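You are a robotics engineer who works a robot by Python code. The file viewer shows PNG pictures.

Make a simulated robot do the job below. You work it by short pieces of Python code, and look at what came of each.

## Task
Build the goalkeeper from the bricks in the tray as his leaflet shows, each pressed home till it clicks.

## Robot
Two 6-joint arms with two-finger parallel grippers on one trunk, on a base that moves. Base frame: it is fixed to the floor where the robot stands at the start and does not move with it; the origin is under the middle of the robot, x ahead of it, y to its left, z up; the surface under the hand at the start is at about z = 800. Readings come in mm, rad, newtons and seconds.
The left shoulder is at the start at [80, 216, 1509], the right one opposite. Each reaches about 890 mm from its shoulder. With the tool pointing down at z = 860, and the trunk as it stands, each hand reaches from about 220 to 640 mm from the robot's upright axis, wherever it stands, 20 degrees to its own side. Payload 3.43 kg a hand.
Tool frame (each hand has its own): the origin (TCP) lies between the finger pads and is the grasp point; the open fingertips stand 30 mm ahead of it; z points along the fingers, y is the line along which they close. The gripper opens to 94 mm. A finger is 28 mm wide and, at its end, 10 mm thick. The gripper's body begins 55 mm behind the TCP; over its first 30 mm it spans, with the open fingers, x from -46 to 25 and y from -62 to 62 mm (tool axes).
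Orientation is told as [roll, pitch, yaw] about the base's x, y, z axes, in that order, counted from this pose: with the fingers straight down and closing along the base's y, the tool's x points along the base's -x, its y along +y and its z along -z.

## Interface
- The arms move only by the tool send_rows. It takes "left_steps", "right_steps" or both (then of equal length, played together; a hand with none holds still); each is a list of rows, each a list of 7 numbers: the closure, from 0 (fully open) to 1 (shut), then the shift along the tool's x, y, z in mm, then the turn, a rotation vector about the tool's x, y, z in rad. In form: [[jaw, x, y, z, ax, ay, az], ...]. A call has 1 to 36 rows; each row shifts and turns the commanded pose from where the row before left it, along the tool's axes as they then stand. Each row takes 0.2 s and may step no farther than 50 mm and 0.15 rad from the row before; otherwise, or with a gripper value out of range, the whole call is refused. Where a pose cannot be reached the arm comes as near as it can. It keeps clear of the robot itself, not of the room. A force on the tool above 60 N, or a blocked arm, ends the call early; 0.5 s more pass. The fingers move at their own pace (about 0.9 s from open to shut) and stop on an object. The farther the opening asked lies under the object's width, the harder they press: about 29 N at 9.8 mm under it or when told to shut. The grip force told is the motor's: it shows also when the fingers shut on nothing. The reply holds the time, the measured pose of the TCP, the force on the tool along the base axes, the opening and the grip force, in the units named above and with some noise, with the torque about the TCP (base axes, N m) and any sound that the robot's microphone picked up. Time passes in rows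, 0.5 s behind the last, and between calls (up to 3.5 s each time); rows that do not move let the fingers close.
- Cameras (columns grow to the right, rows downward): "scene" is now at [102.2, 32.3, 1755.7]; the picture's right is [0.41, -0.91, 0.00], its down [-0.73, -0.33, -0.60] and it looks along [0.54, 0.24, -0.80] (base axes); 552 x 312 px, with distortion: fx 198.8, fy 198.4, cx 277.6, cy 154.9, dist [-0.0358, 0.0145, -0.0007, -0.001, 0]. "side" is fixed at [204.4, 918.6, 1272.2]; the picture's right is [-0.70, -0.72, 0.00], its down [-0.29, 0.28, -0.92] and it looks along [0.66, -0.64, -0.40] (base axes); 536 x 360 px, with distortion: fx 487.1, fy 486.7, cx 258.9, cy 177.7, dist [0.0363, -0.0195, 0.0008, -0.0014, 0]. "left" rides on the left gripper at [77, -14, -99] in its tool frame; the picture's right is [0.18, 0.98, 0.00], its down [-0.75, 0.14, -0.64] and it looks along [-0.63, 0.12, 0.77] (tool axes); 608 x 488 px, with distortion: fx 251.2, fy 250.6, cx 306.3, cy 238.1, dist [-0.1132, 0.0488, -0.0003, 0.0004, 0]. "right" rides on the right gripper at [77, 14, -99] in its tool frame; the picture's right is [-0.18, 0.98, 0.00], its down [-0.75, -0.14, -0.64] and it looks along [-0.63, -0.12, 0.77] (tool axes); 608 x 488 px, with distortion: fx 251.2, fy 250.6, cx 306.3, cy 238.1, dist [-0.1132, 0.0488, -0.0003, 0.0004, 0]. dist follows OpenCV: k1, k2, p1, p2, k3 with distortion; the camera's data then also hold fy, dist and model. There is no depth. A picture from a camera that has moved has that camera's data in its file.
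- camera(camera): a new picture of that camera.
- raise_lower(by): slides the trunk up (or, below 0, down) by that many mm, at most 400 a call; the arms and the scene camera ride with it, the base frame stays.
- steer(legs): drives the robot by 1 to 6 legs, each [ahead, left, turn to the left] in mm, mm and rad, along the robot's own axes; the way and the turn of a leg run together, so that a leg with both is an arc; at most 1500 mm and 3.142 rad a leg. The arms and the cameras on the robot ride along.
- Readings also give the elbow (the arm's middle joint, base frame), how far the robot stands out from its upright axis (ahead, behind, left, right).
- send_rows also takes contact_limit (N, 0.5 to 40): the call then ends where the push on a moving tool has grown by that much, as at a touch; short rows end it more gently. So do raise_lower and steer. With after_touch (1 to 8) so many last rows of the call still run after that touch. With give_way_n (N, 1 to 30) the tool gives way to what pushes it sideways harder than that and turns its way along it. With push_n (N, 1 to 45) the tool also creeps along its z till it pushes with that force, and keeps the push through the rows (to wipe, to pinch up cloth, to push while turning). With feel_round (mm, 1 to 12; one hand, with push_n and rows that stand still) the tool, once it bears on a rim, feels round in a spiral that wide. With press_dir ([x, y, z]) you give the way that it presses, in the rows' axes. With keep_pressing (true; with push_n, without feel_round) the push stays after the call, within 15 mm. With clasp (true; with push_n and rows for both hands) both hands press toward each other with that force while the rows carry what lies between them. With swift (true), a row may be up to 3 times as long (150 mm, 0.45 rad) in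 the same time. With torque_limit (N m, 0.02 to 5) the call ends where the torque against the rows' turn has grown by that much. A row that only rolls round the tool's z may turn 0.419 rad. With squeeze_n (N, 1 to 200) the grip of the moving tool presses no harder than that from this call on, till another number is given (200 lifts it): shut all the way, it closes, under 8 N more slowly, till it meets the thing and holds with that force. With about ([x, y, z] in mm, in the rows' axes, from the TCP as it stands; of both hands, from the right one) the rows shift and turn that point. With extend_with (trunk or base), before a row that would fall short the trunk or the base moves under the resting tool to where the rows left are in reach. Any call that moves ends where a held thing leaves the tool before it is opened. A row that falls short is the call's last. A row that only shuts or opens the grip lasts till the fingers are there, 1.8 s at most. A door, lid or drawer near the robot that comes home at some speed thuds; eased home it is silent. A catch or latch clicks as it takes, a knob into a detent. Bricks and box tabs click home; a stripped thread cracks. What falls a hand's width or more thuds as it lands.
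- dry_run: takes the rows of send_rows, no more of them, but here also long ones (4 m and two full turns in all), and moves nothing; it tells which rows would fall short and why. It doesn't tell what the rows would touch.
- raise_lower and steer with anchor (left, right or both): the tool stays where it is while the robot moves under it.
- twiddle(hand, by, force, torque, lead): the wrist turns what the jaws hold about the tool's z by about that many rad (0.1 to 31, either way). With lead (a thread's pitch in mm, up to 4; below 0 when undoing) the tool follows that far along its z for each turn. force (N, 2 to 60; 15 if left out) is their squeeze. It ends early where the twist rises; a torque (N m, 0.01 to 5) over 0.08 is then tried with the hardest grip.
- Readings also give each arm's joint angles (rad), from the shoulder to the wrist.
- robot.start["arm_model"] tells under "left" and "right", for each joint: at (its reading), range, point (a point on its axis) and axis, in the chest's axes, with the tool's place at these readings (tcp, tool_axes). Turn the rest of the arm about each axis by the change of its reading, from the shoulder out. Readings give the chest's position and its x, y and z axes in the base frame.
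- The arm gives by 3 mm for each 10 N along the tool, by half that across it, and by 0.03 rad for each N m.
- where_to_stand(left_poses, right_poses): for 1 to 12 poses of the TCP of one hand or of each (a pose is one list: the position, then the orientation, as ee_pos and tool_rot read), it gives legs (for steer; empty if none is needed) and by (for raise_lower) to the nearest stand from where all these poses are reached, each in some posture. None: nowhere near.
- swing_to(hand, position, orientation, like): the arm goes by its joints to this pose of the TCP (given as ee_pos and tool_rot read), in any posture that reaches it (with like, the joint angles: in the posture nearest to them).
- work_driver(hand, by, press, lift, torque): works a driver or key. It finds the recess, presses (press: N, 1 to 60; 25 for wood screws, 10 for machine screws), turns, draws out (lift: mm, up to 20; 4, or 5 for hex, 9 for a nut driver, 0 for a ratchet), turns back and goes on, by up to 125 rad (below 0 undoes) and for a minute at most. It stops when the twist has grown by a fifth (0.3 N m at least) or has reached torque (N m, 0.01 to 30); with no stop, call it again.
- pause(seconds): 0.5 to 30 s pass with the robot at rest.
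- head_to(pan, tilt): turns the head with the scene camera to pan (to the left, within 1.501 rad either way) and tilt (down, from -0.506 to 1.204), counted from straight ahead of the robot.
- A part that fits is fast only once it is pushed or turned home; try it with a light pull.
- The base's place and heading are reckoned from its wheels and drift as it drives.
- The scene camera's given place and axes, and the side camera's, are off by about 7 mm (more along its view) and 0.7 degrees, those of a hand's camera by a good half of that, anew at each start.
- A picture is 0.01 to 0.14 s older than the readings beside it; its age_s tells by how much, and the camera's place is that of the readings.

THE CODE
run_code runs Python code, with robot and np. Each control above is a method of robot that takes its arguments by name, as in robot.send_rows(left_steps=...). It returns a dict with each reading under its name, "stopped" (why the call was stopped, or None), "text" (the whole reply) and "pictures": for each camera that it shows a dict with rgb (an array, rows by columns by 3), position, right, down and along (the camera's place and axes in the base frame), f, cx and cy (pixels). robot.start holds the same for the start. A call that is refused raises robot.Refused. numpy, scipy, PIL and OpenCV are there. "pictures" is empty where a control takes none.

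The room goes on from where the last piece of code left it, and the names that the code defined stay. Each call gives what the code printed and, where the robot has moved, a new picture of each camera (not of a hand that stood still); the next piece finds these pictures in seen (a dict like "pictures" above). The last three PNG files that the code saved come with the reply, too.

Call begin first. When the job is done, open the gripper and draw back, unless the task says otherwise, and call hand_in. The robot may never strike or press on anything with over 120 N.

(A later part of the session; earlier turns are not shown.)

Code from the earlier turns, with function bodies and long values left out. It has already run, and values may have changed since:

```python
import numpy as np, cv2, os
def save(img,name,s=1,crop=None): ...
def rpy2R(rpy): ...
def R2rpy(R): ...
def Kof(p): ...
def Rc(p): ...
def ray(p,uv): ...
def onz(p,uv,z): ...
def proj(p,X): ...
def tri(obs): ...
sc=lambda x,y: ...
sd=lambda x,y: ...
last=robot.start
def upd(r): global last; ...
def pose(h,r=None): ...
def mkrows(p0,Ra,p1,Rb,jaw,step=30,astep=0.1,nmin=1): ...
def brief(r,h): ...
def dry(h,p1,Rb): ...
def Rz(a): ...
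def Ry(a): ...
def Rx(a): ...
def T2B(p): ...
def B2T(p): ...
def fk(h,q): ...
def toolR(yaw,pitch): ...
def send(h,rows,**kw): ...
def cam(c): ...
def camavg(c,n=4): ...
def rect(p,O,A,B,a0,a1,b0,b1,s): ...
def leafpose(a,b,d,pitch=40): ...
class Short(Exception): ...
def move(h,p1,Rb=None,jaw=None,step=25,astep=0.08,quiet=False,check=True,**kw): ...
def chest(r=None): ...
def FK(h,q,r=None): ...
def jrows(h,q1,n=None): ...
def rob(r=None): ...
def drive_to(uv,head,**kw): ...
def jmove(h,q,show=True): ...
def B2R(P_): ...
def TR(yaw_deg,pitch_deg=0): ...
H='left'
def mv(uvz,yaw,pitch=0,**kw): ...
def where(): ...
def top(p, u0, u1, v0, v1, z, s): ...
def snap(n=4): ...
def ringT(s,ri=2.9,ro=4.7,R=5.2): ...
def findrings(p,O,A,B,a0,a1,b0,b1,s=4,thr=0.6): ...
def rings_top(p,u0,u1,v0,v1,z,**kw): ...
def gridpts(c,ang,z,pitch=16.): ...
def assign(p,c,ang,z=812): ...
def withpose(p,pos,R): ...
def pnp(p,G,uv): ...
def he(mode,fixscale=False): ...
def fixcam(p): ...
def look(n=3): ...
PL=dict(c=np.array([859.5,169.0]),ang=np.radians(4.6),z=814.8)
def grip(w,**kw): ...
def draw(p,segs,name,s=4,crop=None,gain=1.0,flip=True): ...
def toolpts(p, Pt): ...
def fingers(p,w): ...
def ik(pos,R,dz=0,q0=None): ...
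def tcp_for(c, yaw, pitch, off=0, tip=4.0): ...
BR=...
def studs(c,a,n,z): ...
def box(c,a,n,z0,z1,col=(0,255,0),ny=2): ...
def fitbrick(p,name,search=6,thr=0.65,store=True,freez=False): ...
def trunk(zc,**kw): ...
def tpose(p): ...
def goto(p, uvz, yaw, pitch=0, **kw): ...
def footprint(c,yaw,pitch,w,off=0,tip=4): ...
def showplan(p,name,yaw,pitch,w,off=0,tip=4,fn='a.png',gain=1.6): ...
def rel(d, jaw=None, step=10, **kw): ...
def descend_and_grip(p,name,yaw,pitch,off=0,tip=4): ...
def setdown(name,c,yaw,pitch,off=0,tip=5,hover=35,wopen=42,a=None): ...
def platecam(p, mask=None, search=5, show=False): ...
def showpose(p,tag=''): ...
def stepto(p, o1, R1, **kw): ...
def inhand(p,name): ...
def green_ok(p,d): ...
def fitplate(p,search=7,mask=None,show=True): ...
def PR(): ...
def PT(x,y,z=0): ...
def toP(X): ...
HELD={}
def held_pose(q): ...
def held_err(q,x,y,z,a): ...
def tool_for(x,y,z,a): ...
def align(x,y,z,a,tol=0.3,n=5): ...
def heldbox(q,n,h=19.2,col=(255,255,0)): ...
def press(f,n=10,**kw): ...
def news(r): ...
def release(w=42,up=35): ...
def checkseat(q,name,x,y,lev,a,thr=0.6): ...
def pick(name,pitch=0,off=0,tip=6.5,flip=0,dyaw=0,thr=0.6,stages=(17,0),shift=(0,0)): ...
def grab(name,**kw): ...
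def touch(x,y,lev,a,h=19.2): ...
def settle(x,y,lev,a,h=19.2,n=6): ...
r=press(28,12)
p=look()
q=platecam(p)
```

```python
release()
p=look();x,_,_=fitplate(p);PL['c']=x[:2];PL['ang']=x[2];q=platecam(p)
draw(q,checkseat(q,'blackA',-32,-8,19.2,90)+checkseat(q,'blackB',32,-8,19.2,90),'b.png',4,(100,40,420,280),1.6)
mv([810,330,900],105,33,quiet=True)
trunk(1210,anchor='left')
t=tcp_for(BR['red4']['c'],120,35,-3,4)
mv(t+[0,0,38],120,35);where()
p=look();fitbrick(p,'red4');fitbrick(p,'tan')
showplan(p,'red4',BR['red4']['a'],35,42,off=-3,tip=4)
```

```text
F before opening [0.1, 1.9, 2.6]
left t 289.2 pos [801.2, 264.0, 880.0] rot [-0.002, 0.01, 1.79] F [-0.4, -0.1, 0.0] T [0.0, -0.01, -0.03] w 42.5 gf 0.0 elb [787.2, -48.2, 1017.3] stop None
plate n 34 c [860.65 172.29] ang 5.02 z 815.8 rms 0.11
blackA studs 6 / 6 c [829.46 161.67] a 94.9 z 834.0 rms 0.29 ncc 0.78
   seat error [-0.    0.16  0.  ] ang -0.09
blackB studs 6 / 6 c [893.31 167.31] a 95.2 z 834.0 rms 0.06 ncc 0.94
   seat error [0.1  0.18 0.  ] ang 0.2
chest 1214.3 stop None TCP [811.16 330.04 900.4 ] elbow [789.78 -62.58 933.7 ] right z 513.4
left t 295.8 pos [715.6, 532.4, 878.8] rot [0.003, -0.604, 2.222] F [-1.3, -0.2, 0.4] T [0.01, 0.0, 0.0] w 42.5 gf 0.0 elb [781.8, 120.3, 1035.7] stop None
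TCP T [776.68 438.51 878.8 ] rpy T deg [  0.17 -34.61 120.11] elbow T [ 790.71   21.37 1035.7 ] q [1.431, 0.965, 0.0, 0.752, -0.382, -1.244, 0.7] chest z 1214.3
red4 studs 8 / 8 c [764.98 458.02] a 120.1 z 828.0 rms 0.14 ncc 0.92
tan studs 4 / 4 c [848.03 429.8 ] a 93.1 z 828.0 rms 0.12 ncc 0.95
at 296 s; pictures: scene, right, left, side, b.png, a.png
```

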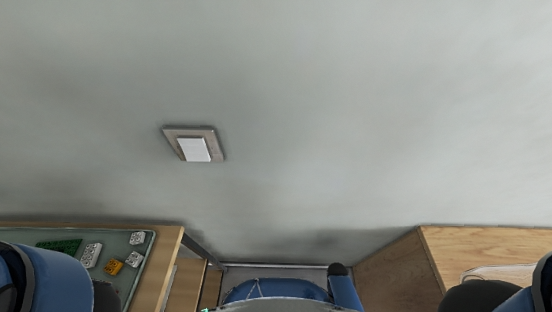

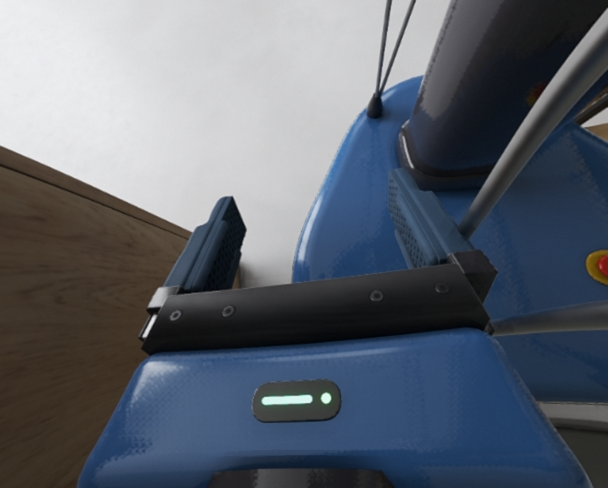

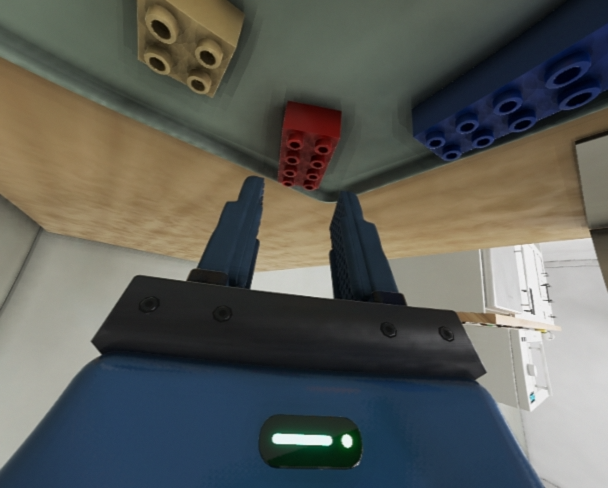

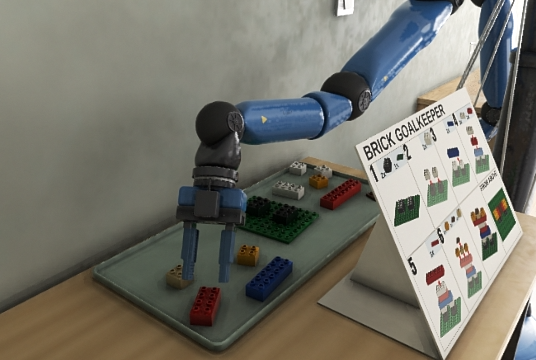

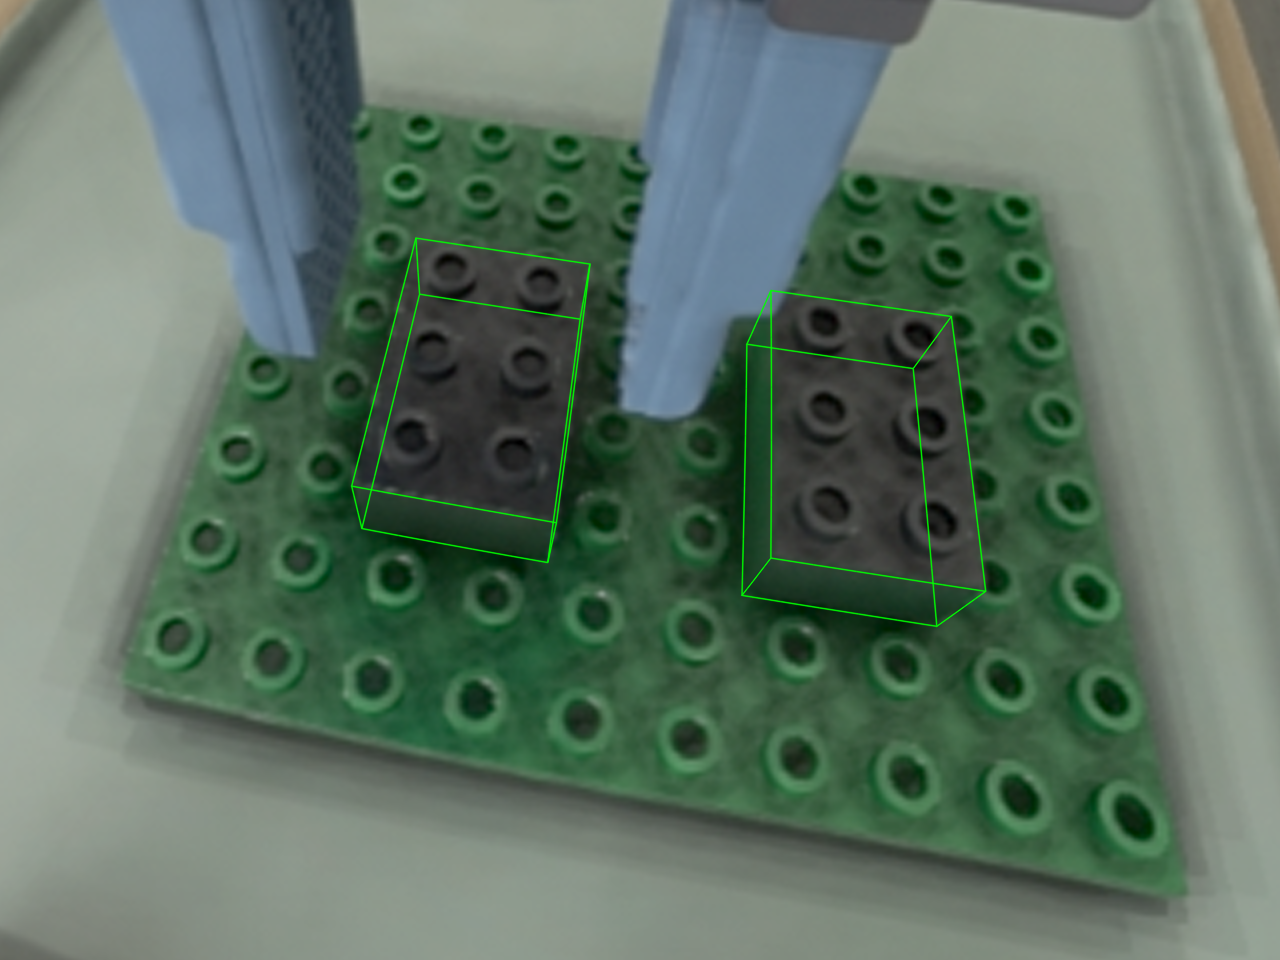

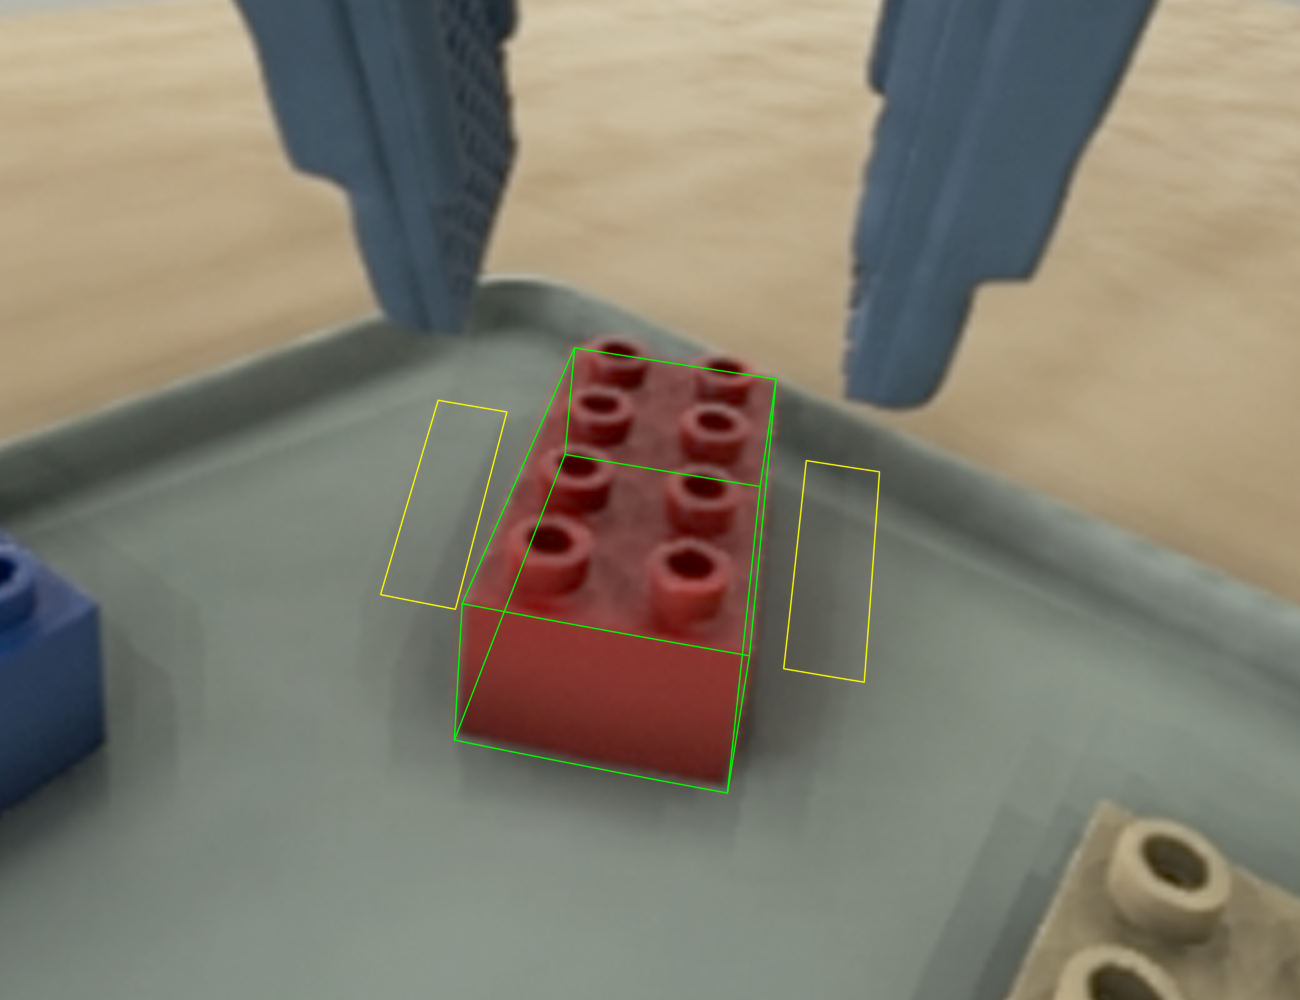

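```python
p=pick('red4',pitch=35,off=-3,tip=4)
r=rel([0,0,50]);brief(r,H)
mv([770,330,900],100,35,quiet=True)
trunk(1380,anchor='left')
setdown('red4',(737,195),93,35,off=-3,tip=4)
where()
p=look();fitbrick(p,'red4')
```

```text
red4 studs 8 / 8 c [764.86 458.14] a 120.1 z 828.0 rms 0.15 ncc 0.92
  err [-1.14  1.52] h 39.0
red4 studs 8 / 8 c [766.31 455.56] a 120.0 z 828.0 rms 0.19 ncc 0.84
  err [ 1.55 -1.67] h 14.5
red4 studs 8 / 8 c [766.57 456.26] a 119.8 z 828.0 rms 0.16 ncc 0.78
  final err [ 0.37 -0.03 -0.49]
left t 302.3 pos [714.6, 533.2, 840.2] rot [-0.001, -0.611, 2.212] F [-0.7, 1.0, 0.8] T [0.02, -0.07, -0.01] w 30.8 gf 28.9 elb [783.0, 121.9, 1038.5] stop None
red4 studs 8 / 8 c [765.56 458.81] a 119.3 z 828.0 rms 0.13 ncc 0.75
 tool [776.33 439.02 840.81] rpy [ -0.05 -35.03 119.63] None 0
left t 304.2 pos [716.3, 531.0, 891.7] rot [-0.001, -0.611, 2.212] F [-0.5, -0.2, 0.2] T [-0.03, -0.02, 0.01] w 30.8 gf 28.6 elb [782.8, 119.3, 1032.0] stop None
chest 1374.8 stop None TCP [770.61 333.75 899.3 ] elbow [ 765.72 -100.66 1067.8 ] right z 677.4
left t 314.7 pos [710.8, 263.7, 840.4] rot [-0.003, -0.611, 1.755] F [-0.5, 1.1, 0.4] T [0.02, -0.01, 0.03] w 30.8 gf 29.3 elb [775.3, -170.7, 1013.0] stop stopped in row 11 (left hand): the force on the tool changed by as much as was asked; the commanded pose now lies on the row's line, as far along as the tool got
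expected [738.06 174.82 840.6 ] at [738.25 172.53 840.4 ]
left t 315.5 pos [710.8, 263.7, 840.0] rot [-0.003, -0.611, 1.755] F [0.0, 0.9, -0.2] T [0.03, -0.04, -0.03] w 41.7 gf 0.2 elb [775.6, -172.2, 1014.5] stop None
TCP T [738.2  173.75 874.6 ] rpy T deg [ -0.17 -35.01  93.35] elbow T [ 748.01 -263.23 1014.1 ] q [1.578, -0.016, 0.0, 1.794, -0.026, -1.169, 0.051] chest z 1374.8
red4 studs 8 / 8 c [736.78 195.7 ] a 93.1 z 828.0 rms 0.11 ncc 0.89
at 317 s; pictures: scene, right, left, side
```

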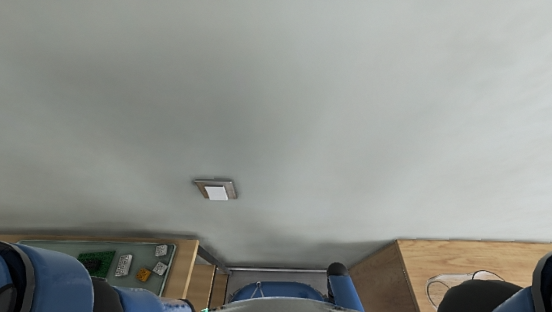

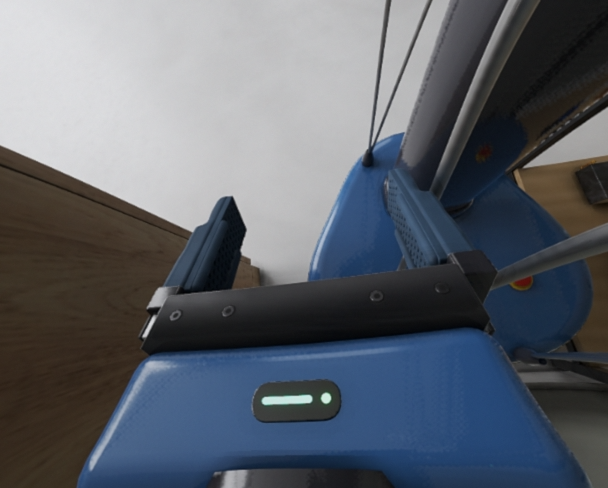

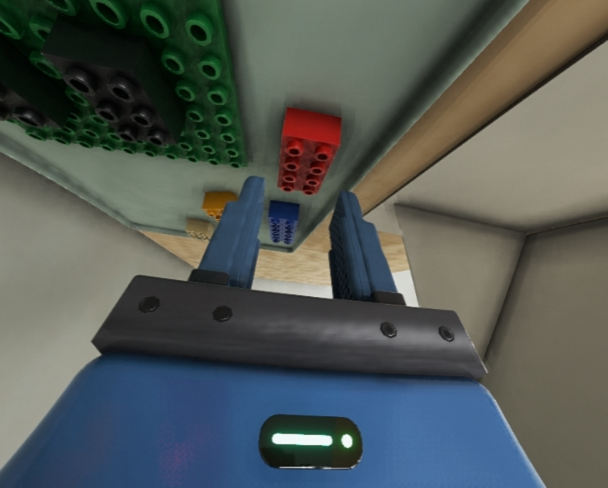

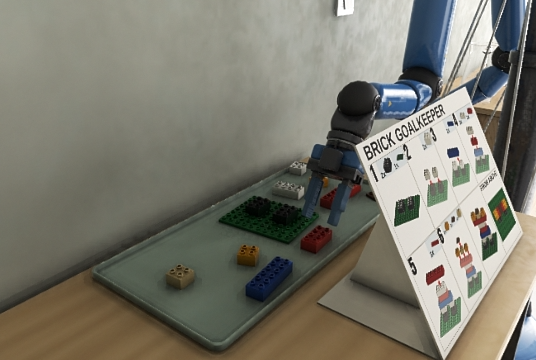

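```python
mv([745,200,900],93,30,quiet=True)
mv([830,340,895],93,22,quiet=True)
trunk(1220,anchor='left')
t=tcp_for(BR['tan']['c'],93,22,2,4)
mv(t+[0,0,36],93,22);where()
p=pick('tan',pitch=22,off=2,tip=4)
r=rel([0,0,50]);brief(r,H)
mv([800,310,900],93,22,quiet=True)
trunk(1380,anchor='left')
mv([745,190,900],93,22,quiet=True)
setdown('tan',(741,122),93,22,off=2,tip=4)
where()
p=look();fitbrick(p,'tan')
```

```text
chest 1221.7 stop None TCP [830.49 339.39 896.6 ] elbow [785.49 -32.71 973.1 ] right z 524.0
left t 324.3 pos [788.9, 523.9, 876.5] rot [0.007, -0.387, 1.747] F [0.1, -0.5, -0.2] T [-0.02, 0.03, -0.02] w 41.7 gf 0.0 elb [791.3, 131.0, 1061.3] stop None
TCP T [848.34 420.89 876.5 ] rpy T deg [  0.4  -22.17  92.9 ] elbow T [ 801.48   30.79 1061.3 ] q [1.403, 1.014, 0.0, 0.689, -0.089, -1.328, 0.223] chest z 1221.7
tan studs 4 / 4 c [848.15 429.24] a 93.2 z 828.0 rms 0.07 ncc 0.91
  err [ 0.05 -0.48] h 35.5
tan studs 4 / 4 c [847.46 428.85] a 92.7 z 828.0 rms 0.07 ncc 0.87
  err [ 0.72 -0.44] h 17.7
tan studs 4 / 4 c [848.65 429.56] a 92.5 z 828.0 rms 0.1 ncc 0.83
  final err [-0.95  0.41 -0.28]
left t 330.5 pos [789.5, 524.6, 839.8] rot [-0.003, -0.387, 1.743] F [0.0, 1.0, -0.7] T [0.0, 0.0, 0.02] w 30.8 gf 29.1 elb [788.7, 130.5, 1061.9] stop None
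tan studs 4 / 4 c [848.64 431.58] a 92.3 z 828.0 rms 0.08 ncc 0.8
 tool [848.63 420.85 840.6 ] rpy [ -0.25 -22.18  92.7 ] None 0
left t 332.4 pos [788.6, 522.1, 892.4] rot [-0.003, -0.387, 1.743] F [-0.2, -0.3, 0.0] T [0.02, 0.0, -0.01] w 30.8 gf 29.2 elb [790.3, 126.7, 1056.3] stop None
chest 1379.3 stop None TCP [799.74 310.62 898.5 ] elbow [ 771.56  -85.58 1083.8 ] right z 681.9
left t 344.4 pos [722.0, 204.5, 838.9] rot [-0.002, -0.386, 1.747] F [-1.0, 0.2, 0.5] T [-0.02, 0.01, 0.01] w 30.8 gf 29.1 elb [776.6, -188.7, 1015.8] stop stopped in row 11 (left hand): the force on the tool changed by as much as was asked; the commanded pose now lies on the row's line, as far along as the tool got
expected [741.48 112.77 841.06] at [741.94 112.4  838.9 ]
left t 345.2 pos [723.0, 203.8, 839.3] rot [-0.002, -0.386, 1.747] F [-0.4, -0.7, -0.6] T [-0.01, -0.02, -0.03] w 41.9 gf 0.1 elb [776.6, -188.7, 1015.8] stop None
TCP T [741.8  113.72 873.7 ] rpy T deg [ -0.11 -22.12  92.9 ] elbow T [ 746.25 -277.92 1016.8 ] q [1.576, -0.063, 0.0, 1.904, -0.014, -1.454, 0.042] chest z 1379.3
tan studs 4 / 4 c [742.12 122.18] a 92.5 z 828.0 rms 0.11 ncc 0.88
at 347 s; pictures: scene, right, left, side
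```

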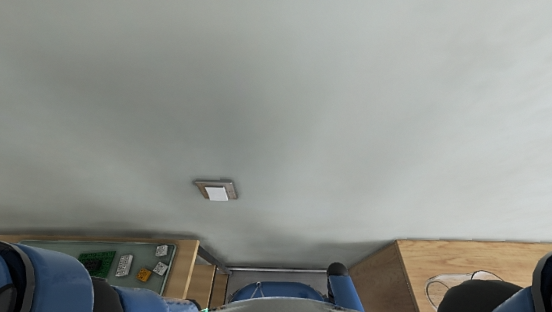

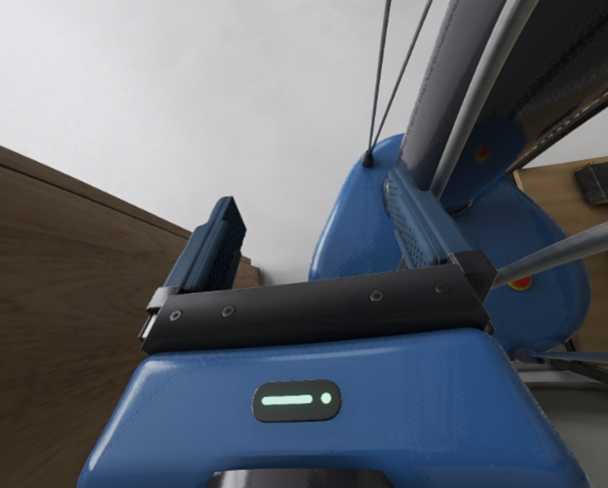

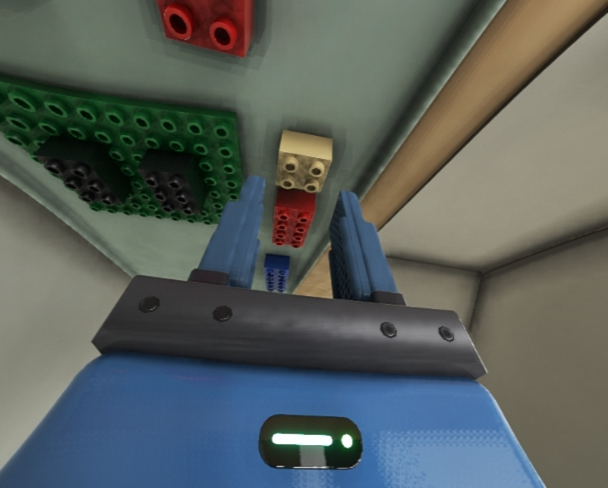

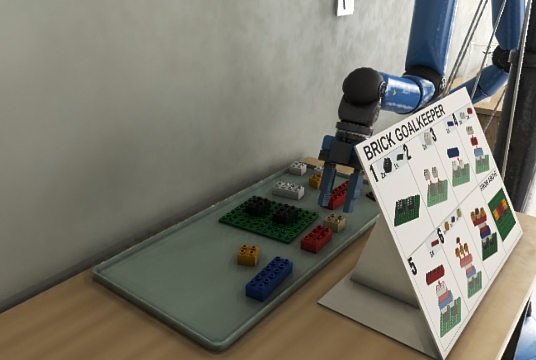

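```python
mv([745,130,900],90,15,quiet=True)
mv([795,280,895],40,0,quiet=True)
trunk(1290,anchor='left')
t=tcp_for(BR['orangeL']['c'],25.7,0,0,5)
mv(t+[0,0,34],25.7,0);where()
p=pick('orangeL',tip=5)
r=rel([0,0,50]);brief(r,H)
mv([790,270,895],50,0,quiet=True)
trunk(1400,anchor='left')
mv([745,150,895],90,0,quiet=True)
setdown('orangeL',(740,55),92,0,tip=5)
where()
p=look();fitbrick(p,'orangeL')
for n,t,yw,pt in [('white1',tcp_for(BR['white1']['c'],11,15),11,15),('white2',tcp_for(BR['white2']['c'],64,0),64,0),('white2',tcp_for(BR['white2']['c'],-26,0),-26,0),('red8',tcp_for(BR['red8']['c'],90,0),90,0),('brown',tcp_for(BR['brown']['c'],60,0),60,0)]:
    print(n,dry(H,T2B(t),TR(yw,pt)))
```

```text
chest 1292.0 stop None TCP [794.32 278.94 893.2 ] elbow [ 769.18  -33.37 1039.  ] right z 592.5
left t 353.7 pos [753.4, 413.4, 872.8] rot [0.002, 0.0, 0.575] F [-0.1, 0.1, -0.5] T [0.0, 0.0, 0.03] w 41.9 gf 0.1 elb [769.1, 92.4, 1075.2] stop None
TCP T [799.27 315.71 872.8 ] rpy T deg [ 0.11  0.   25.75] elbow T [ 774.62   -4.72 1075.2 ] q [1.484, 0.827, 0.0, 0.873, 0.002, -1.698, -1.038] chest z 1292.0
orangeL studs 4 / 4 c [800.6  314.99] a 25.9 z 828.0 rms 0.1 ncc 0.89
  err [ 1.43 -0.69] h 33.9
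orangeL studs 4 / 4 c [800.93 315.15] a 26.2 z 828.0 rms 0.16 ncc 0.79
  err [-0.29  0.78] h 17.8
orangeL studs 4 / 4 c [801.19 315.81] a 25.7 z 828.0 rms 0.22 ncc 0.75
  final err [ 0.36 -0.42  0.37]
left t 359.6 pos [755.1, 413.8, 838.0] rot [-0.003, 0.009, 0.586] F [-0.3, -0.6, -0.6] T [0.03, 0.0, -0.01] w 31.3 gf 29.0 elb [769.3, 96.8, 1080.7] stop None
orangeL studs 3 / 4 c [801.37 315.97] a 26.8 z 828.0 rms 0.31 ncc 0.7
 tool [800.97 316.56 838.52] rpy [-0.2   0.51 26.44] None 0
left t 361.5 pos [754.0, 413.9, 887.5] rot [-0.003, 0.009, 0.586] F [0.0, -0.7, 0.8] T [0.0, 0.01, 0.01] w 31.3 gf 29.0 elb [766.7, 96.4, 1075.8] stop None
chest 1397.6 stop None TCP [791.17 269.16 895.1 ] elbow [ 764.54  -48.61 1129.6 ] right z 699.7
left t 373.9 pos [728.8, 147.3, 838.0] rot [-0.001, 0.0, 1.725] F [-0.1, 0.5, 0.0] T [-0.04, -0.03, -0.03] w 31.3 gf 28.9 elb [773.0, -168.9, 1035.1] stop stopped in row 12 (left hand): the force on the tool changed by as much as was asked; the commanded pose now lies on the row's line, as far along as the tool got
expected [740.  55. 839.] at [741.51  54.8  838.  ]
left t 374.7 pos [728.9, 147.4, 837.7] rot [-0.001, -0.002, 1.725] F [-0.7, 0.7, 0.0] T [-0.01, 0.0, -0.01] w 42.2 gf 0.1 elb [775.5, -168.1, 1037.3] stop None
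TCP T [740.29  54.65 872.2 ] rpy T deg [-0.06 -0.11 91.64] elbow T [ 748.39 -264.99 1033.5 ] q [1.59, -0.016, 0.0, 1.834, 0.0, -1.817, 0.007] chest z 1397.6
orangeL studs 4 / 4 c [740.8  53.1] a 90.7 z 828.0 rms 0.15 ncc 0.86
white1 left hand would fall short: row 7, 8, 9, 10, 11 (row 7: the arm would meet the robot's body; short by 6.0 mm and 0.035 rad; the last pose is in reach with the trunk moved by -100.0 mm; with extend_with the robot looks for a place from which the rows are in reach)
white2 left hand would fall short: row 4, 5 (row 4: the arm would meet the robot's body; short by 29.0 mm and 0.07 rad; no clear posture reaches the last pose from here; it does with the base -71.0 mm ahead and 71.0 to the left; it does with the tool turned by [-0.227, -0.122, 0.0] rad about the base axes; with extend_with the robot looks for a place from which the rows are in reach)
white2 left hand would fall short: row 11, 12, 13, 14 (row 11: the arm would meet the robot's body; short by 14.0 mm and 0.14 rad; no clear posture reaches the last pose from here; it does with the base -71.0 mm ahead and 71.0 to the left; it does with the tool turned by [-0.244, 0.087, 0.0] rad about the base axes; with extend_with the robot looks for a place from which the rows are in reach)
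red8 every row is in reach
brown left hand would fall short: row 4 (row 4: the arm would meet the robot's body; short by 27.0 mm and 0.122 rad; no clear posture reaches the last pose from here; it does with the base -71.0 mm ahead and -71.0 to the left; it does with the tool turned by [-0.244, -0.105, 0.0] rad about the base axes; with extend_with the robot looks for a place from which the rows are in reach)
at 376 s; pictures: scene, right, left, side
```

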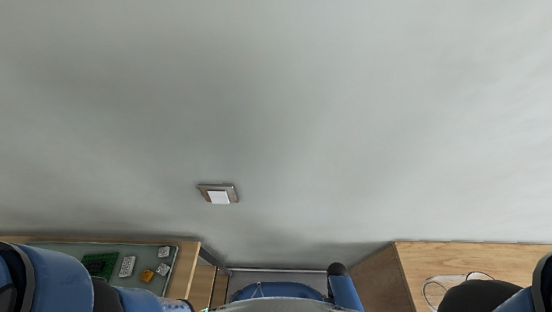

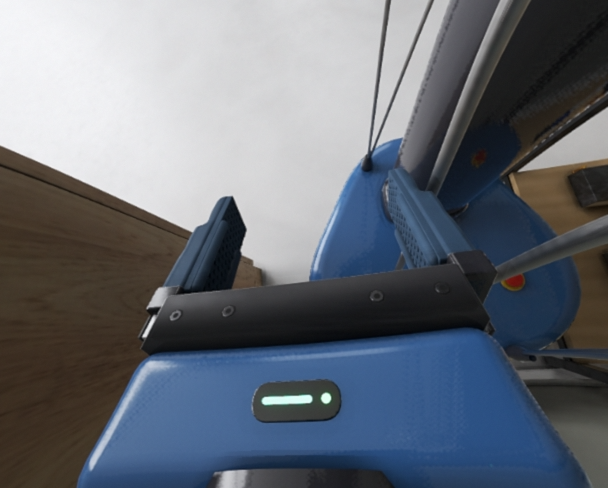

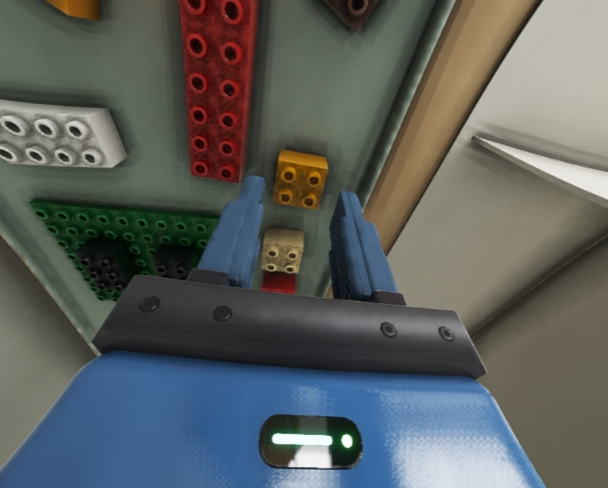

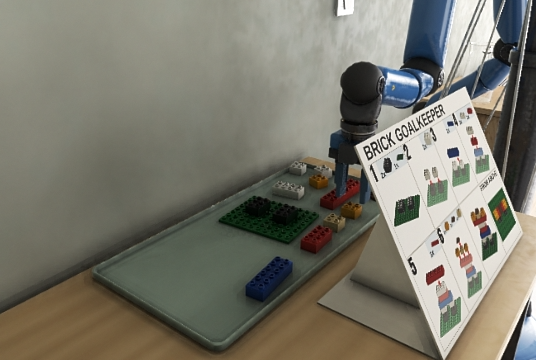

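```python
mv([760,70,905],90,0,quiet=True)
mv([840,140,915],5,0,quiet=True)
drive_to((662,-575),0.0)
mv([850,150,915],5,0,quiet=True)
p=look();x,_,_=fitplate(p,search=7)
mv([890,-60,895],0,8,quiet=True);where()
p=look()
for n in ('white1','white2','orangeR','white4'): fitbrick(p,n)
save(top(p,830,1010,-150,20,812,7),'b.png')
```

```text
robot T [ 660.17 -574.77] head 0.002 stop None stands [305.0, 368.0, 697.0, 333.0]
plate n 33 c [860.58 171.57] ang 4.96 z 814.68 rms 0.12
TCP T [891.07 -61.06 894.  ] rpy T deg [ 0.11 -7.96  0.19] elbow T [ 743.45 -351.95 1036.3 ] q [1.178, -0.082, 0.0, 1.97, 0.131, -1.833, -1.138] chest z 1396.9
white1 studs 4 / 4 c [948.31 -66.1 ] a 10.2 z 828.0 rms 0.1 ncc 0.9
white2 studs 4 / 4 c [888.22 -84.02] a -23.5 z 828.0 rms 0.04 ncc 0.93
orangeR studs 4 / 4 c [868.36 -30.62] a -19.7 z 828.0 rms 0.08 ncc 0.94
white4 studs 8 / 8 c [896.92  52.35] a 9.4 z 828.0 rms 0.13 ncc 0.94
at 388 s; pictures: scene, right, left, side, b.png
```

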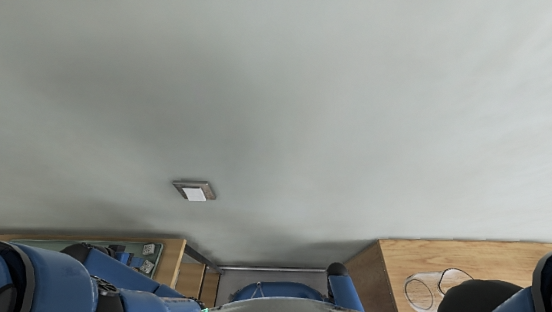

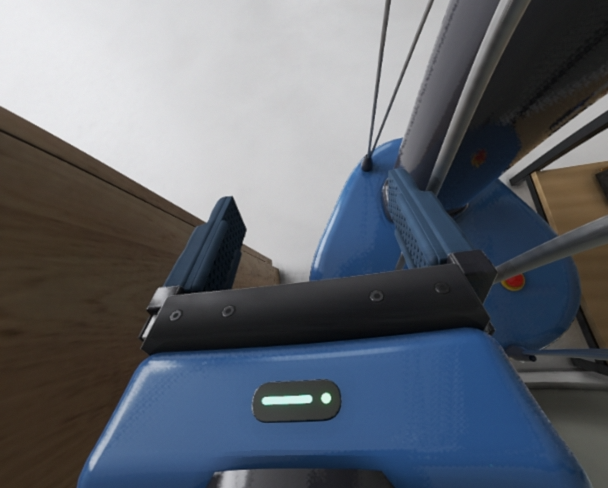

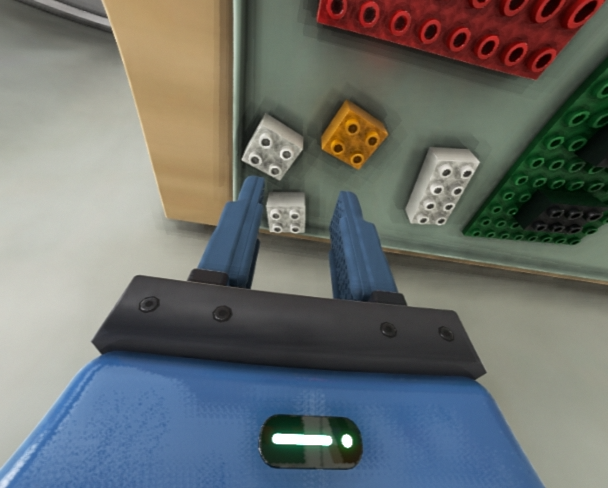

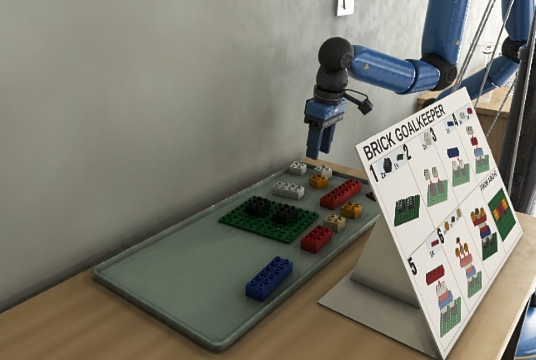

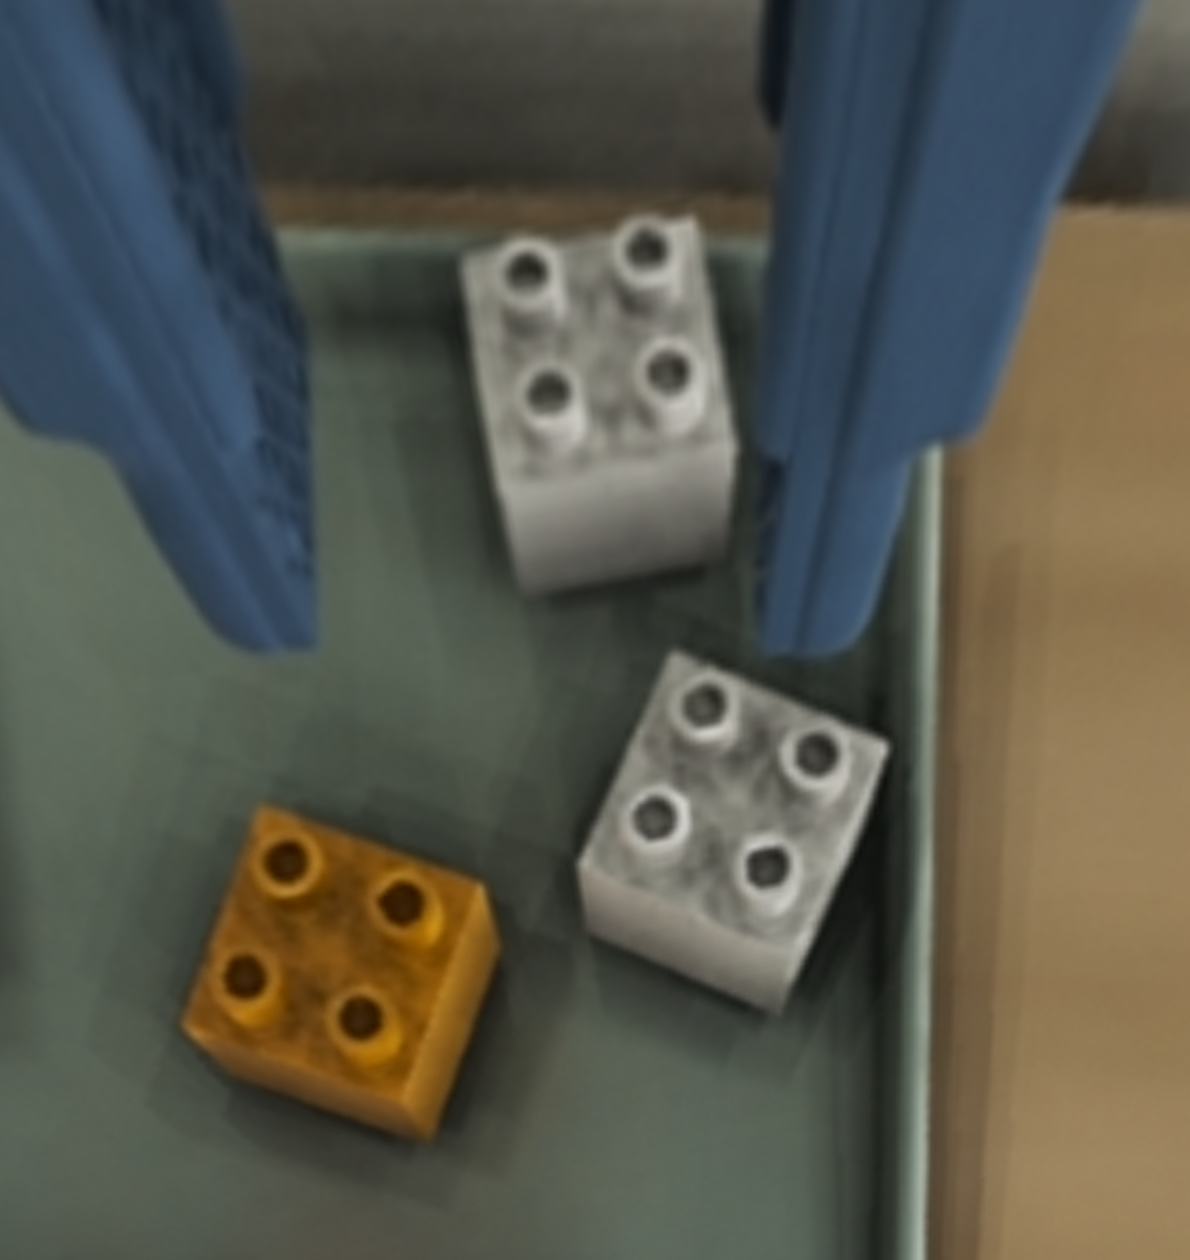

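```python
PL['c']=np.array([860.6,171.6]);PL['ang']=np.radians(4.97)
BR['white2']['a']+=90
grip(39)
t=tcp_for(BR['white2']['c'],66.5,0,2.5,6.5)
mv(t+[0,0,34],66.5,0);where()
p=look();fitbrick(p,'white2')
showplan(p,'white2',BR['white2']['a'],0,39,off=2.5,tip=6.5,gain=1.3)
```

```text
left t 392.3 pos [893.5, 31.4, 877.4] rot [0.004, 0.007, 1.286] F [0.0, -0.5, 1.3] T [-0.01, -0.01, -0.02] w 39.0 gf 0.0 elb [779.6, -259.9, 1035.8] stop None
TCP T [890.39 -80.83 877.4 ] rpy T deg [ 0.23  0.4  66.48] elbow T [ 740.88 -355.56 1035.8 ] q [1.075, -0.098, 0.0, 1.937, -0.002, -1.847, 0.082] chest z 1396.9
white2 studs 4 / 4 c [889.78 -84.63] a 66.6 z 828.0 rms 0.18 ncc 0.87
at 393 s; pictures: scene, left, side, a.png
```

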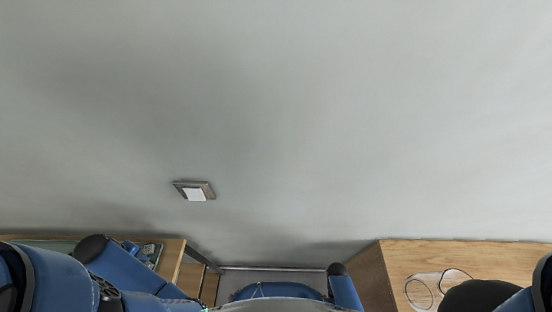

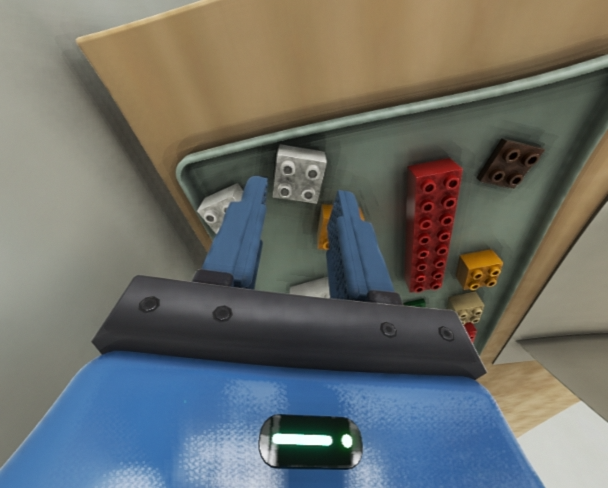

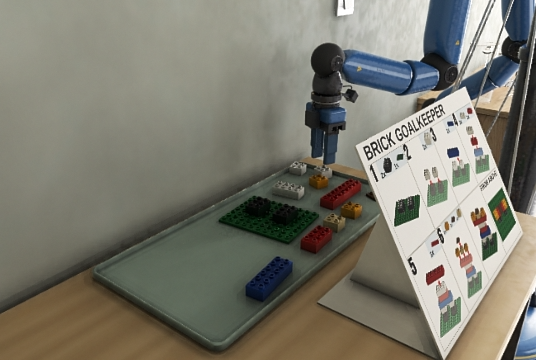

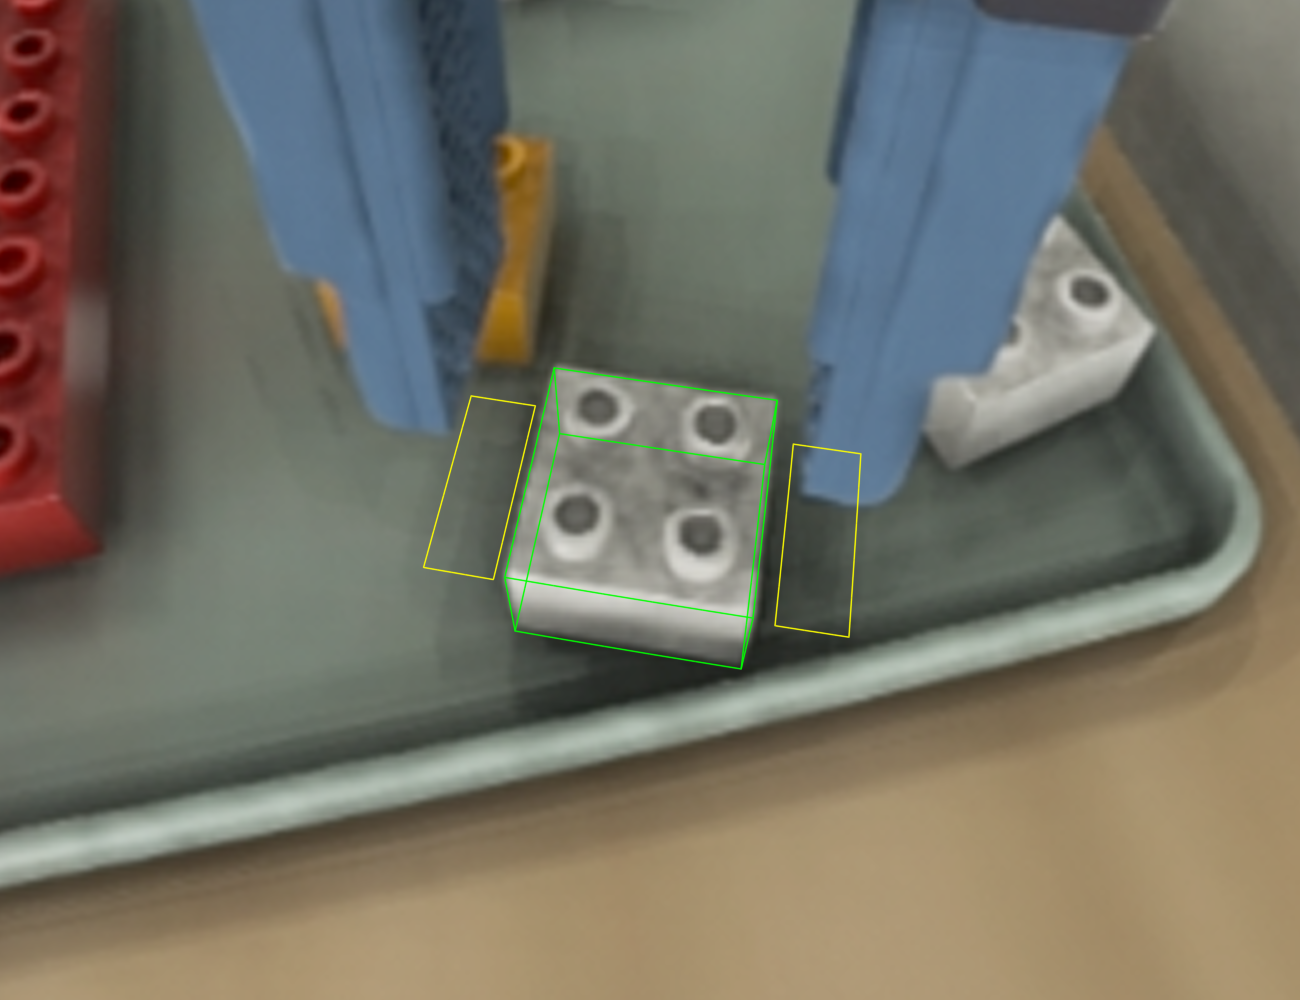

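```python
def settle(x,y,lev,a,h=19.2,n=4):
    for i in range(n):
        q=platecam(look());e,rv=held_err(q,x,y,lev,a);print('  settle',e,rv,last['left_ft_force'])
        if e[2]<=4.05 or np.abs(e[:2]).max()<0.45 or i==n-1: break
        rel(B2T(PR()@np.array([-e[0],-e[1],0.0]))+[0,0,0.3])
        q=platecam(look());e,rv=held_err(q,x,y,lev,a);print('    moved',e)
        r=rel([0,0,-(e[2]-2.0)],step=0.5,contact_limit=3)
    draw(q,heldbox(q,BR[HELD['name']]['n'],h),'a.png',5,(170,60,440,310),1.3)
    return e
def touch(x,y,lev,a,h=19.2):
    q=align(x,y,lev+14,a,tol=0.5)
    q=align(x,y,lev+6.5,a,tol=0.35)
    r=rel([0,0,-6],step=0.6,contact_limit=3);brief(r,H)
    return settle(x,y,lev,a,h)
grab('white2',off=2.0)
rel([0,0,55])
mv([885,40,900],85,0,quiet=True)
o,R=tool_for(32,-16,38.4+30,90);move(H,o,R,quiet=True);where()
e=touch(32,-16,38.4,90)
```

```text
white2 studs 4 / 4 c [889.79 -84.61] a 66.7 z 828.0 rms 0.18 ncc 0.88
  err [ 0.76 -2.56] h 36.9
white2 studs 4 / 4 c [889.91 -83.69] a 66.5 z 828.0 rms 0.19 ncc 0.76
  err [-0.26  0.28] h 17.8
white2 studs 4 / 4 c [889.65 -85.  ] a 66.7 z 828.0 rms 0.18 ncc 0.75
  final err [0.57 0.04 0.35]
left t 398.6 pos [893.3, 29.2, 839.6] rot [-0.003, -0.004, 1.283] F [0.1, 0.2, 0.1] T [-0.01, 0.01, 0.0] w 30.4 gf 29.3 elb [775.5, -264.8, 1034.2] stop None
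white2 studs 4 / 4 c [889.74 -84.86] a 66.3 z 828.0 rms 0.37 ncc 0.69
 tool [889.93 -83.12 839.95] rpy [-0.16 -0.25 66.37] None 0
no plate plate not seen
in hand [ 1.73 -0.49 11.94] yaw -0.1 tilt [-0.25 -0.16]
TCP T [893.94 161.94 893.5 ] rpy T deg [-0.23 -0.63 94.79] elbow T [ 800.95 -146.54 1106.1 ] q [1.281, 0.545, 0.0, 1.119, 0.0, -1.653, 0.372] chest z 1396.2
  err [ 0.72  0.52 15.07] rot [ 0.24  0.06 -0.26] n 26 0.08
  err [-0.35  0.32  0.78] rot [-0.23  0.05  0.23] n 29 0.1
  err [-0.3   0.22  8.36] rot [-0.21  0.08  0.24] n 29 0.1
  err [-0.11 -0.54 -0.72] rot [ 0.25  0.04 -0.26] n 28 0.09
  err [-0.03 -0.35  0.11] rot [-0.21  0.08  0.22] n 29 0.08
  err [0.17 0.57 0.65] rot [ 0.25  0.05 -0.29] n 29 0.09
  err [ 0.21 -0.69  0.33] rot [-0.24 -0.21  0.05] n 28 0.08
left t 412.1 pos [866.9, 269.9, 868.6] rot [-0.009, 0.0, 1.784] F [-0.5, 0.9, 1.5] T [0.01, 0.02, 0.0] w 30.4 gf 29.0 elb [816.5, -41.8, 1110.7] stop stopped in row 8 (left hand): the force on the tool changed by as much as was asked; the commanded pose now lies on the row's line, as far along as the tool got
  settle [ 0.1  -0.09  2.94] [-0.27 -0.13  0.17] [-0.9, 0.4, 1.4]
at 413 s; pictures: scene, left, side, a.png
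```

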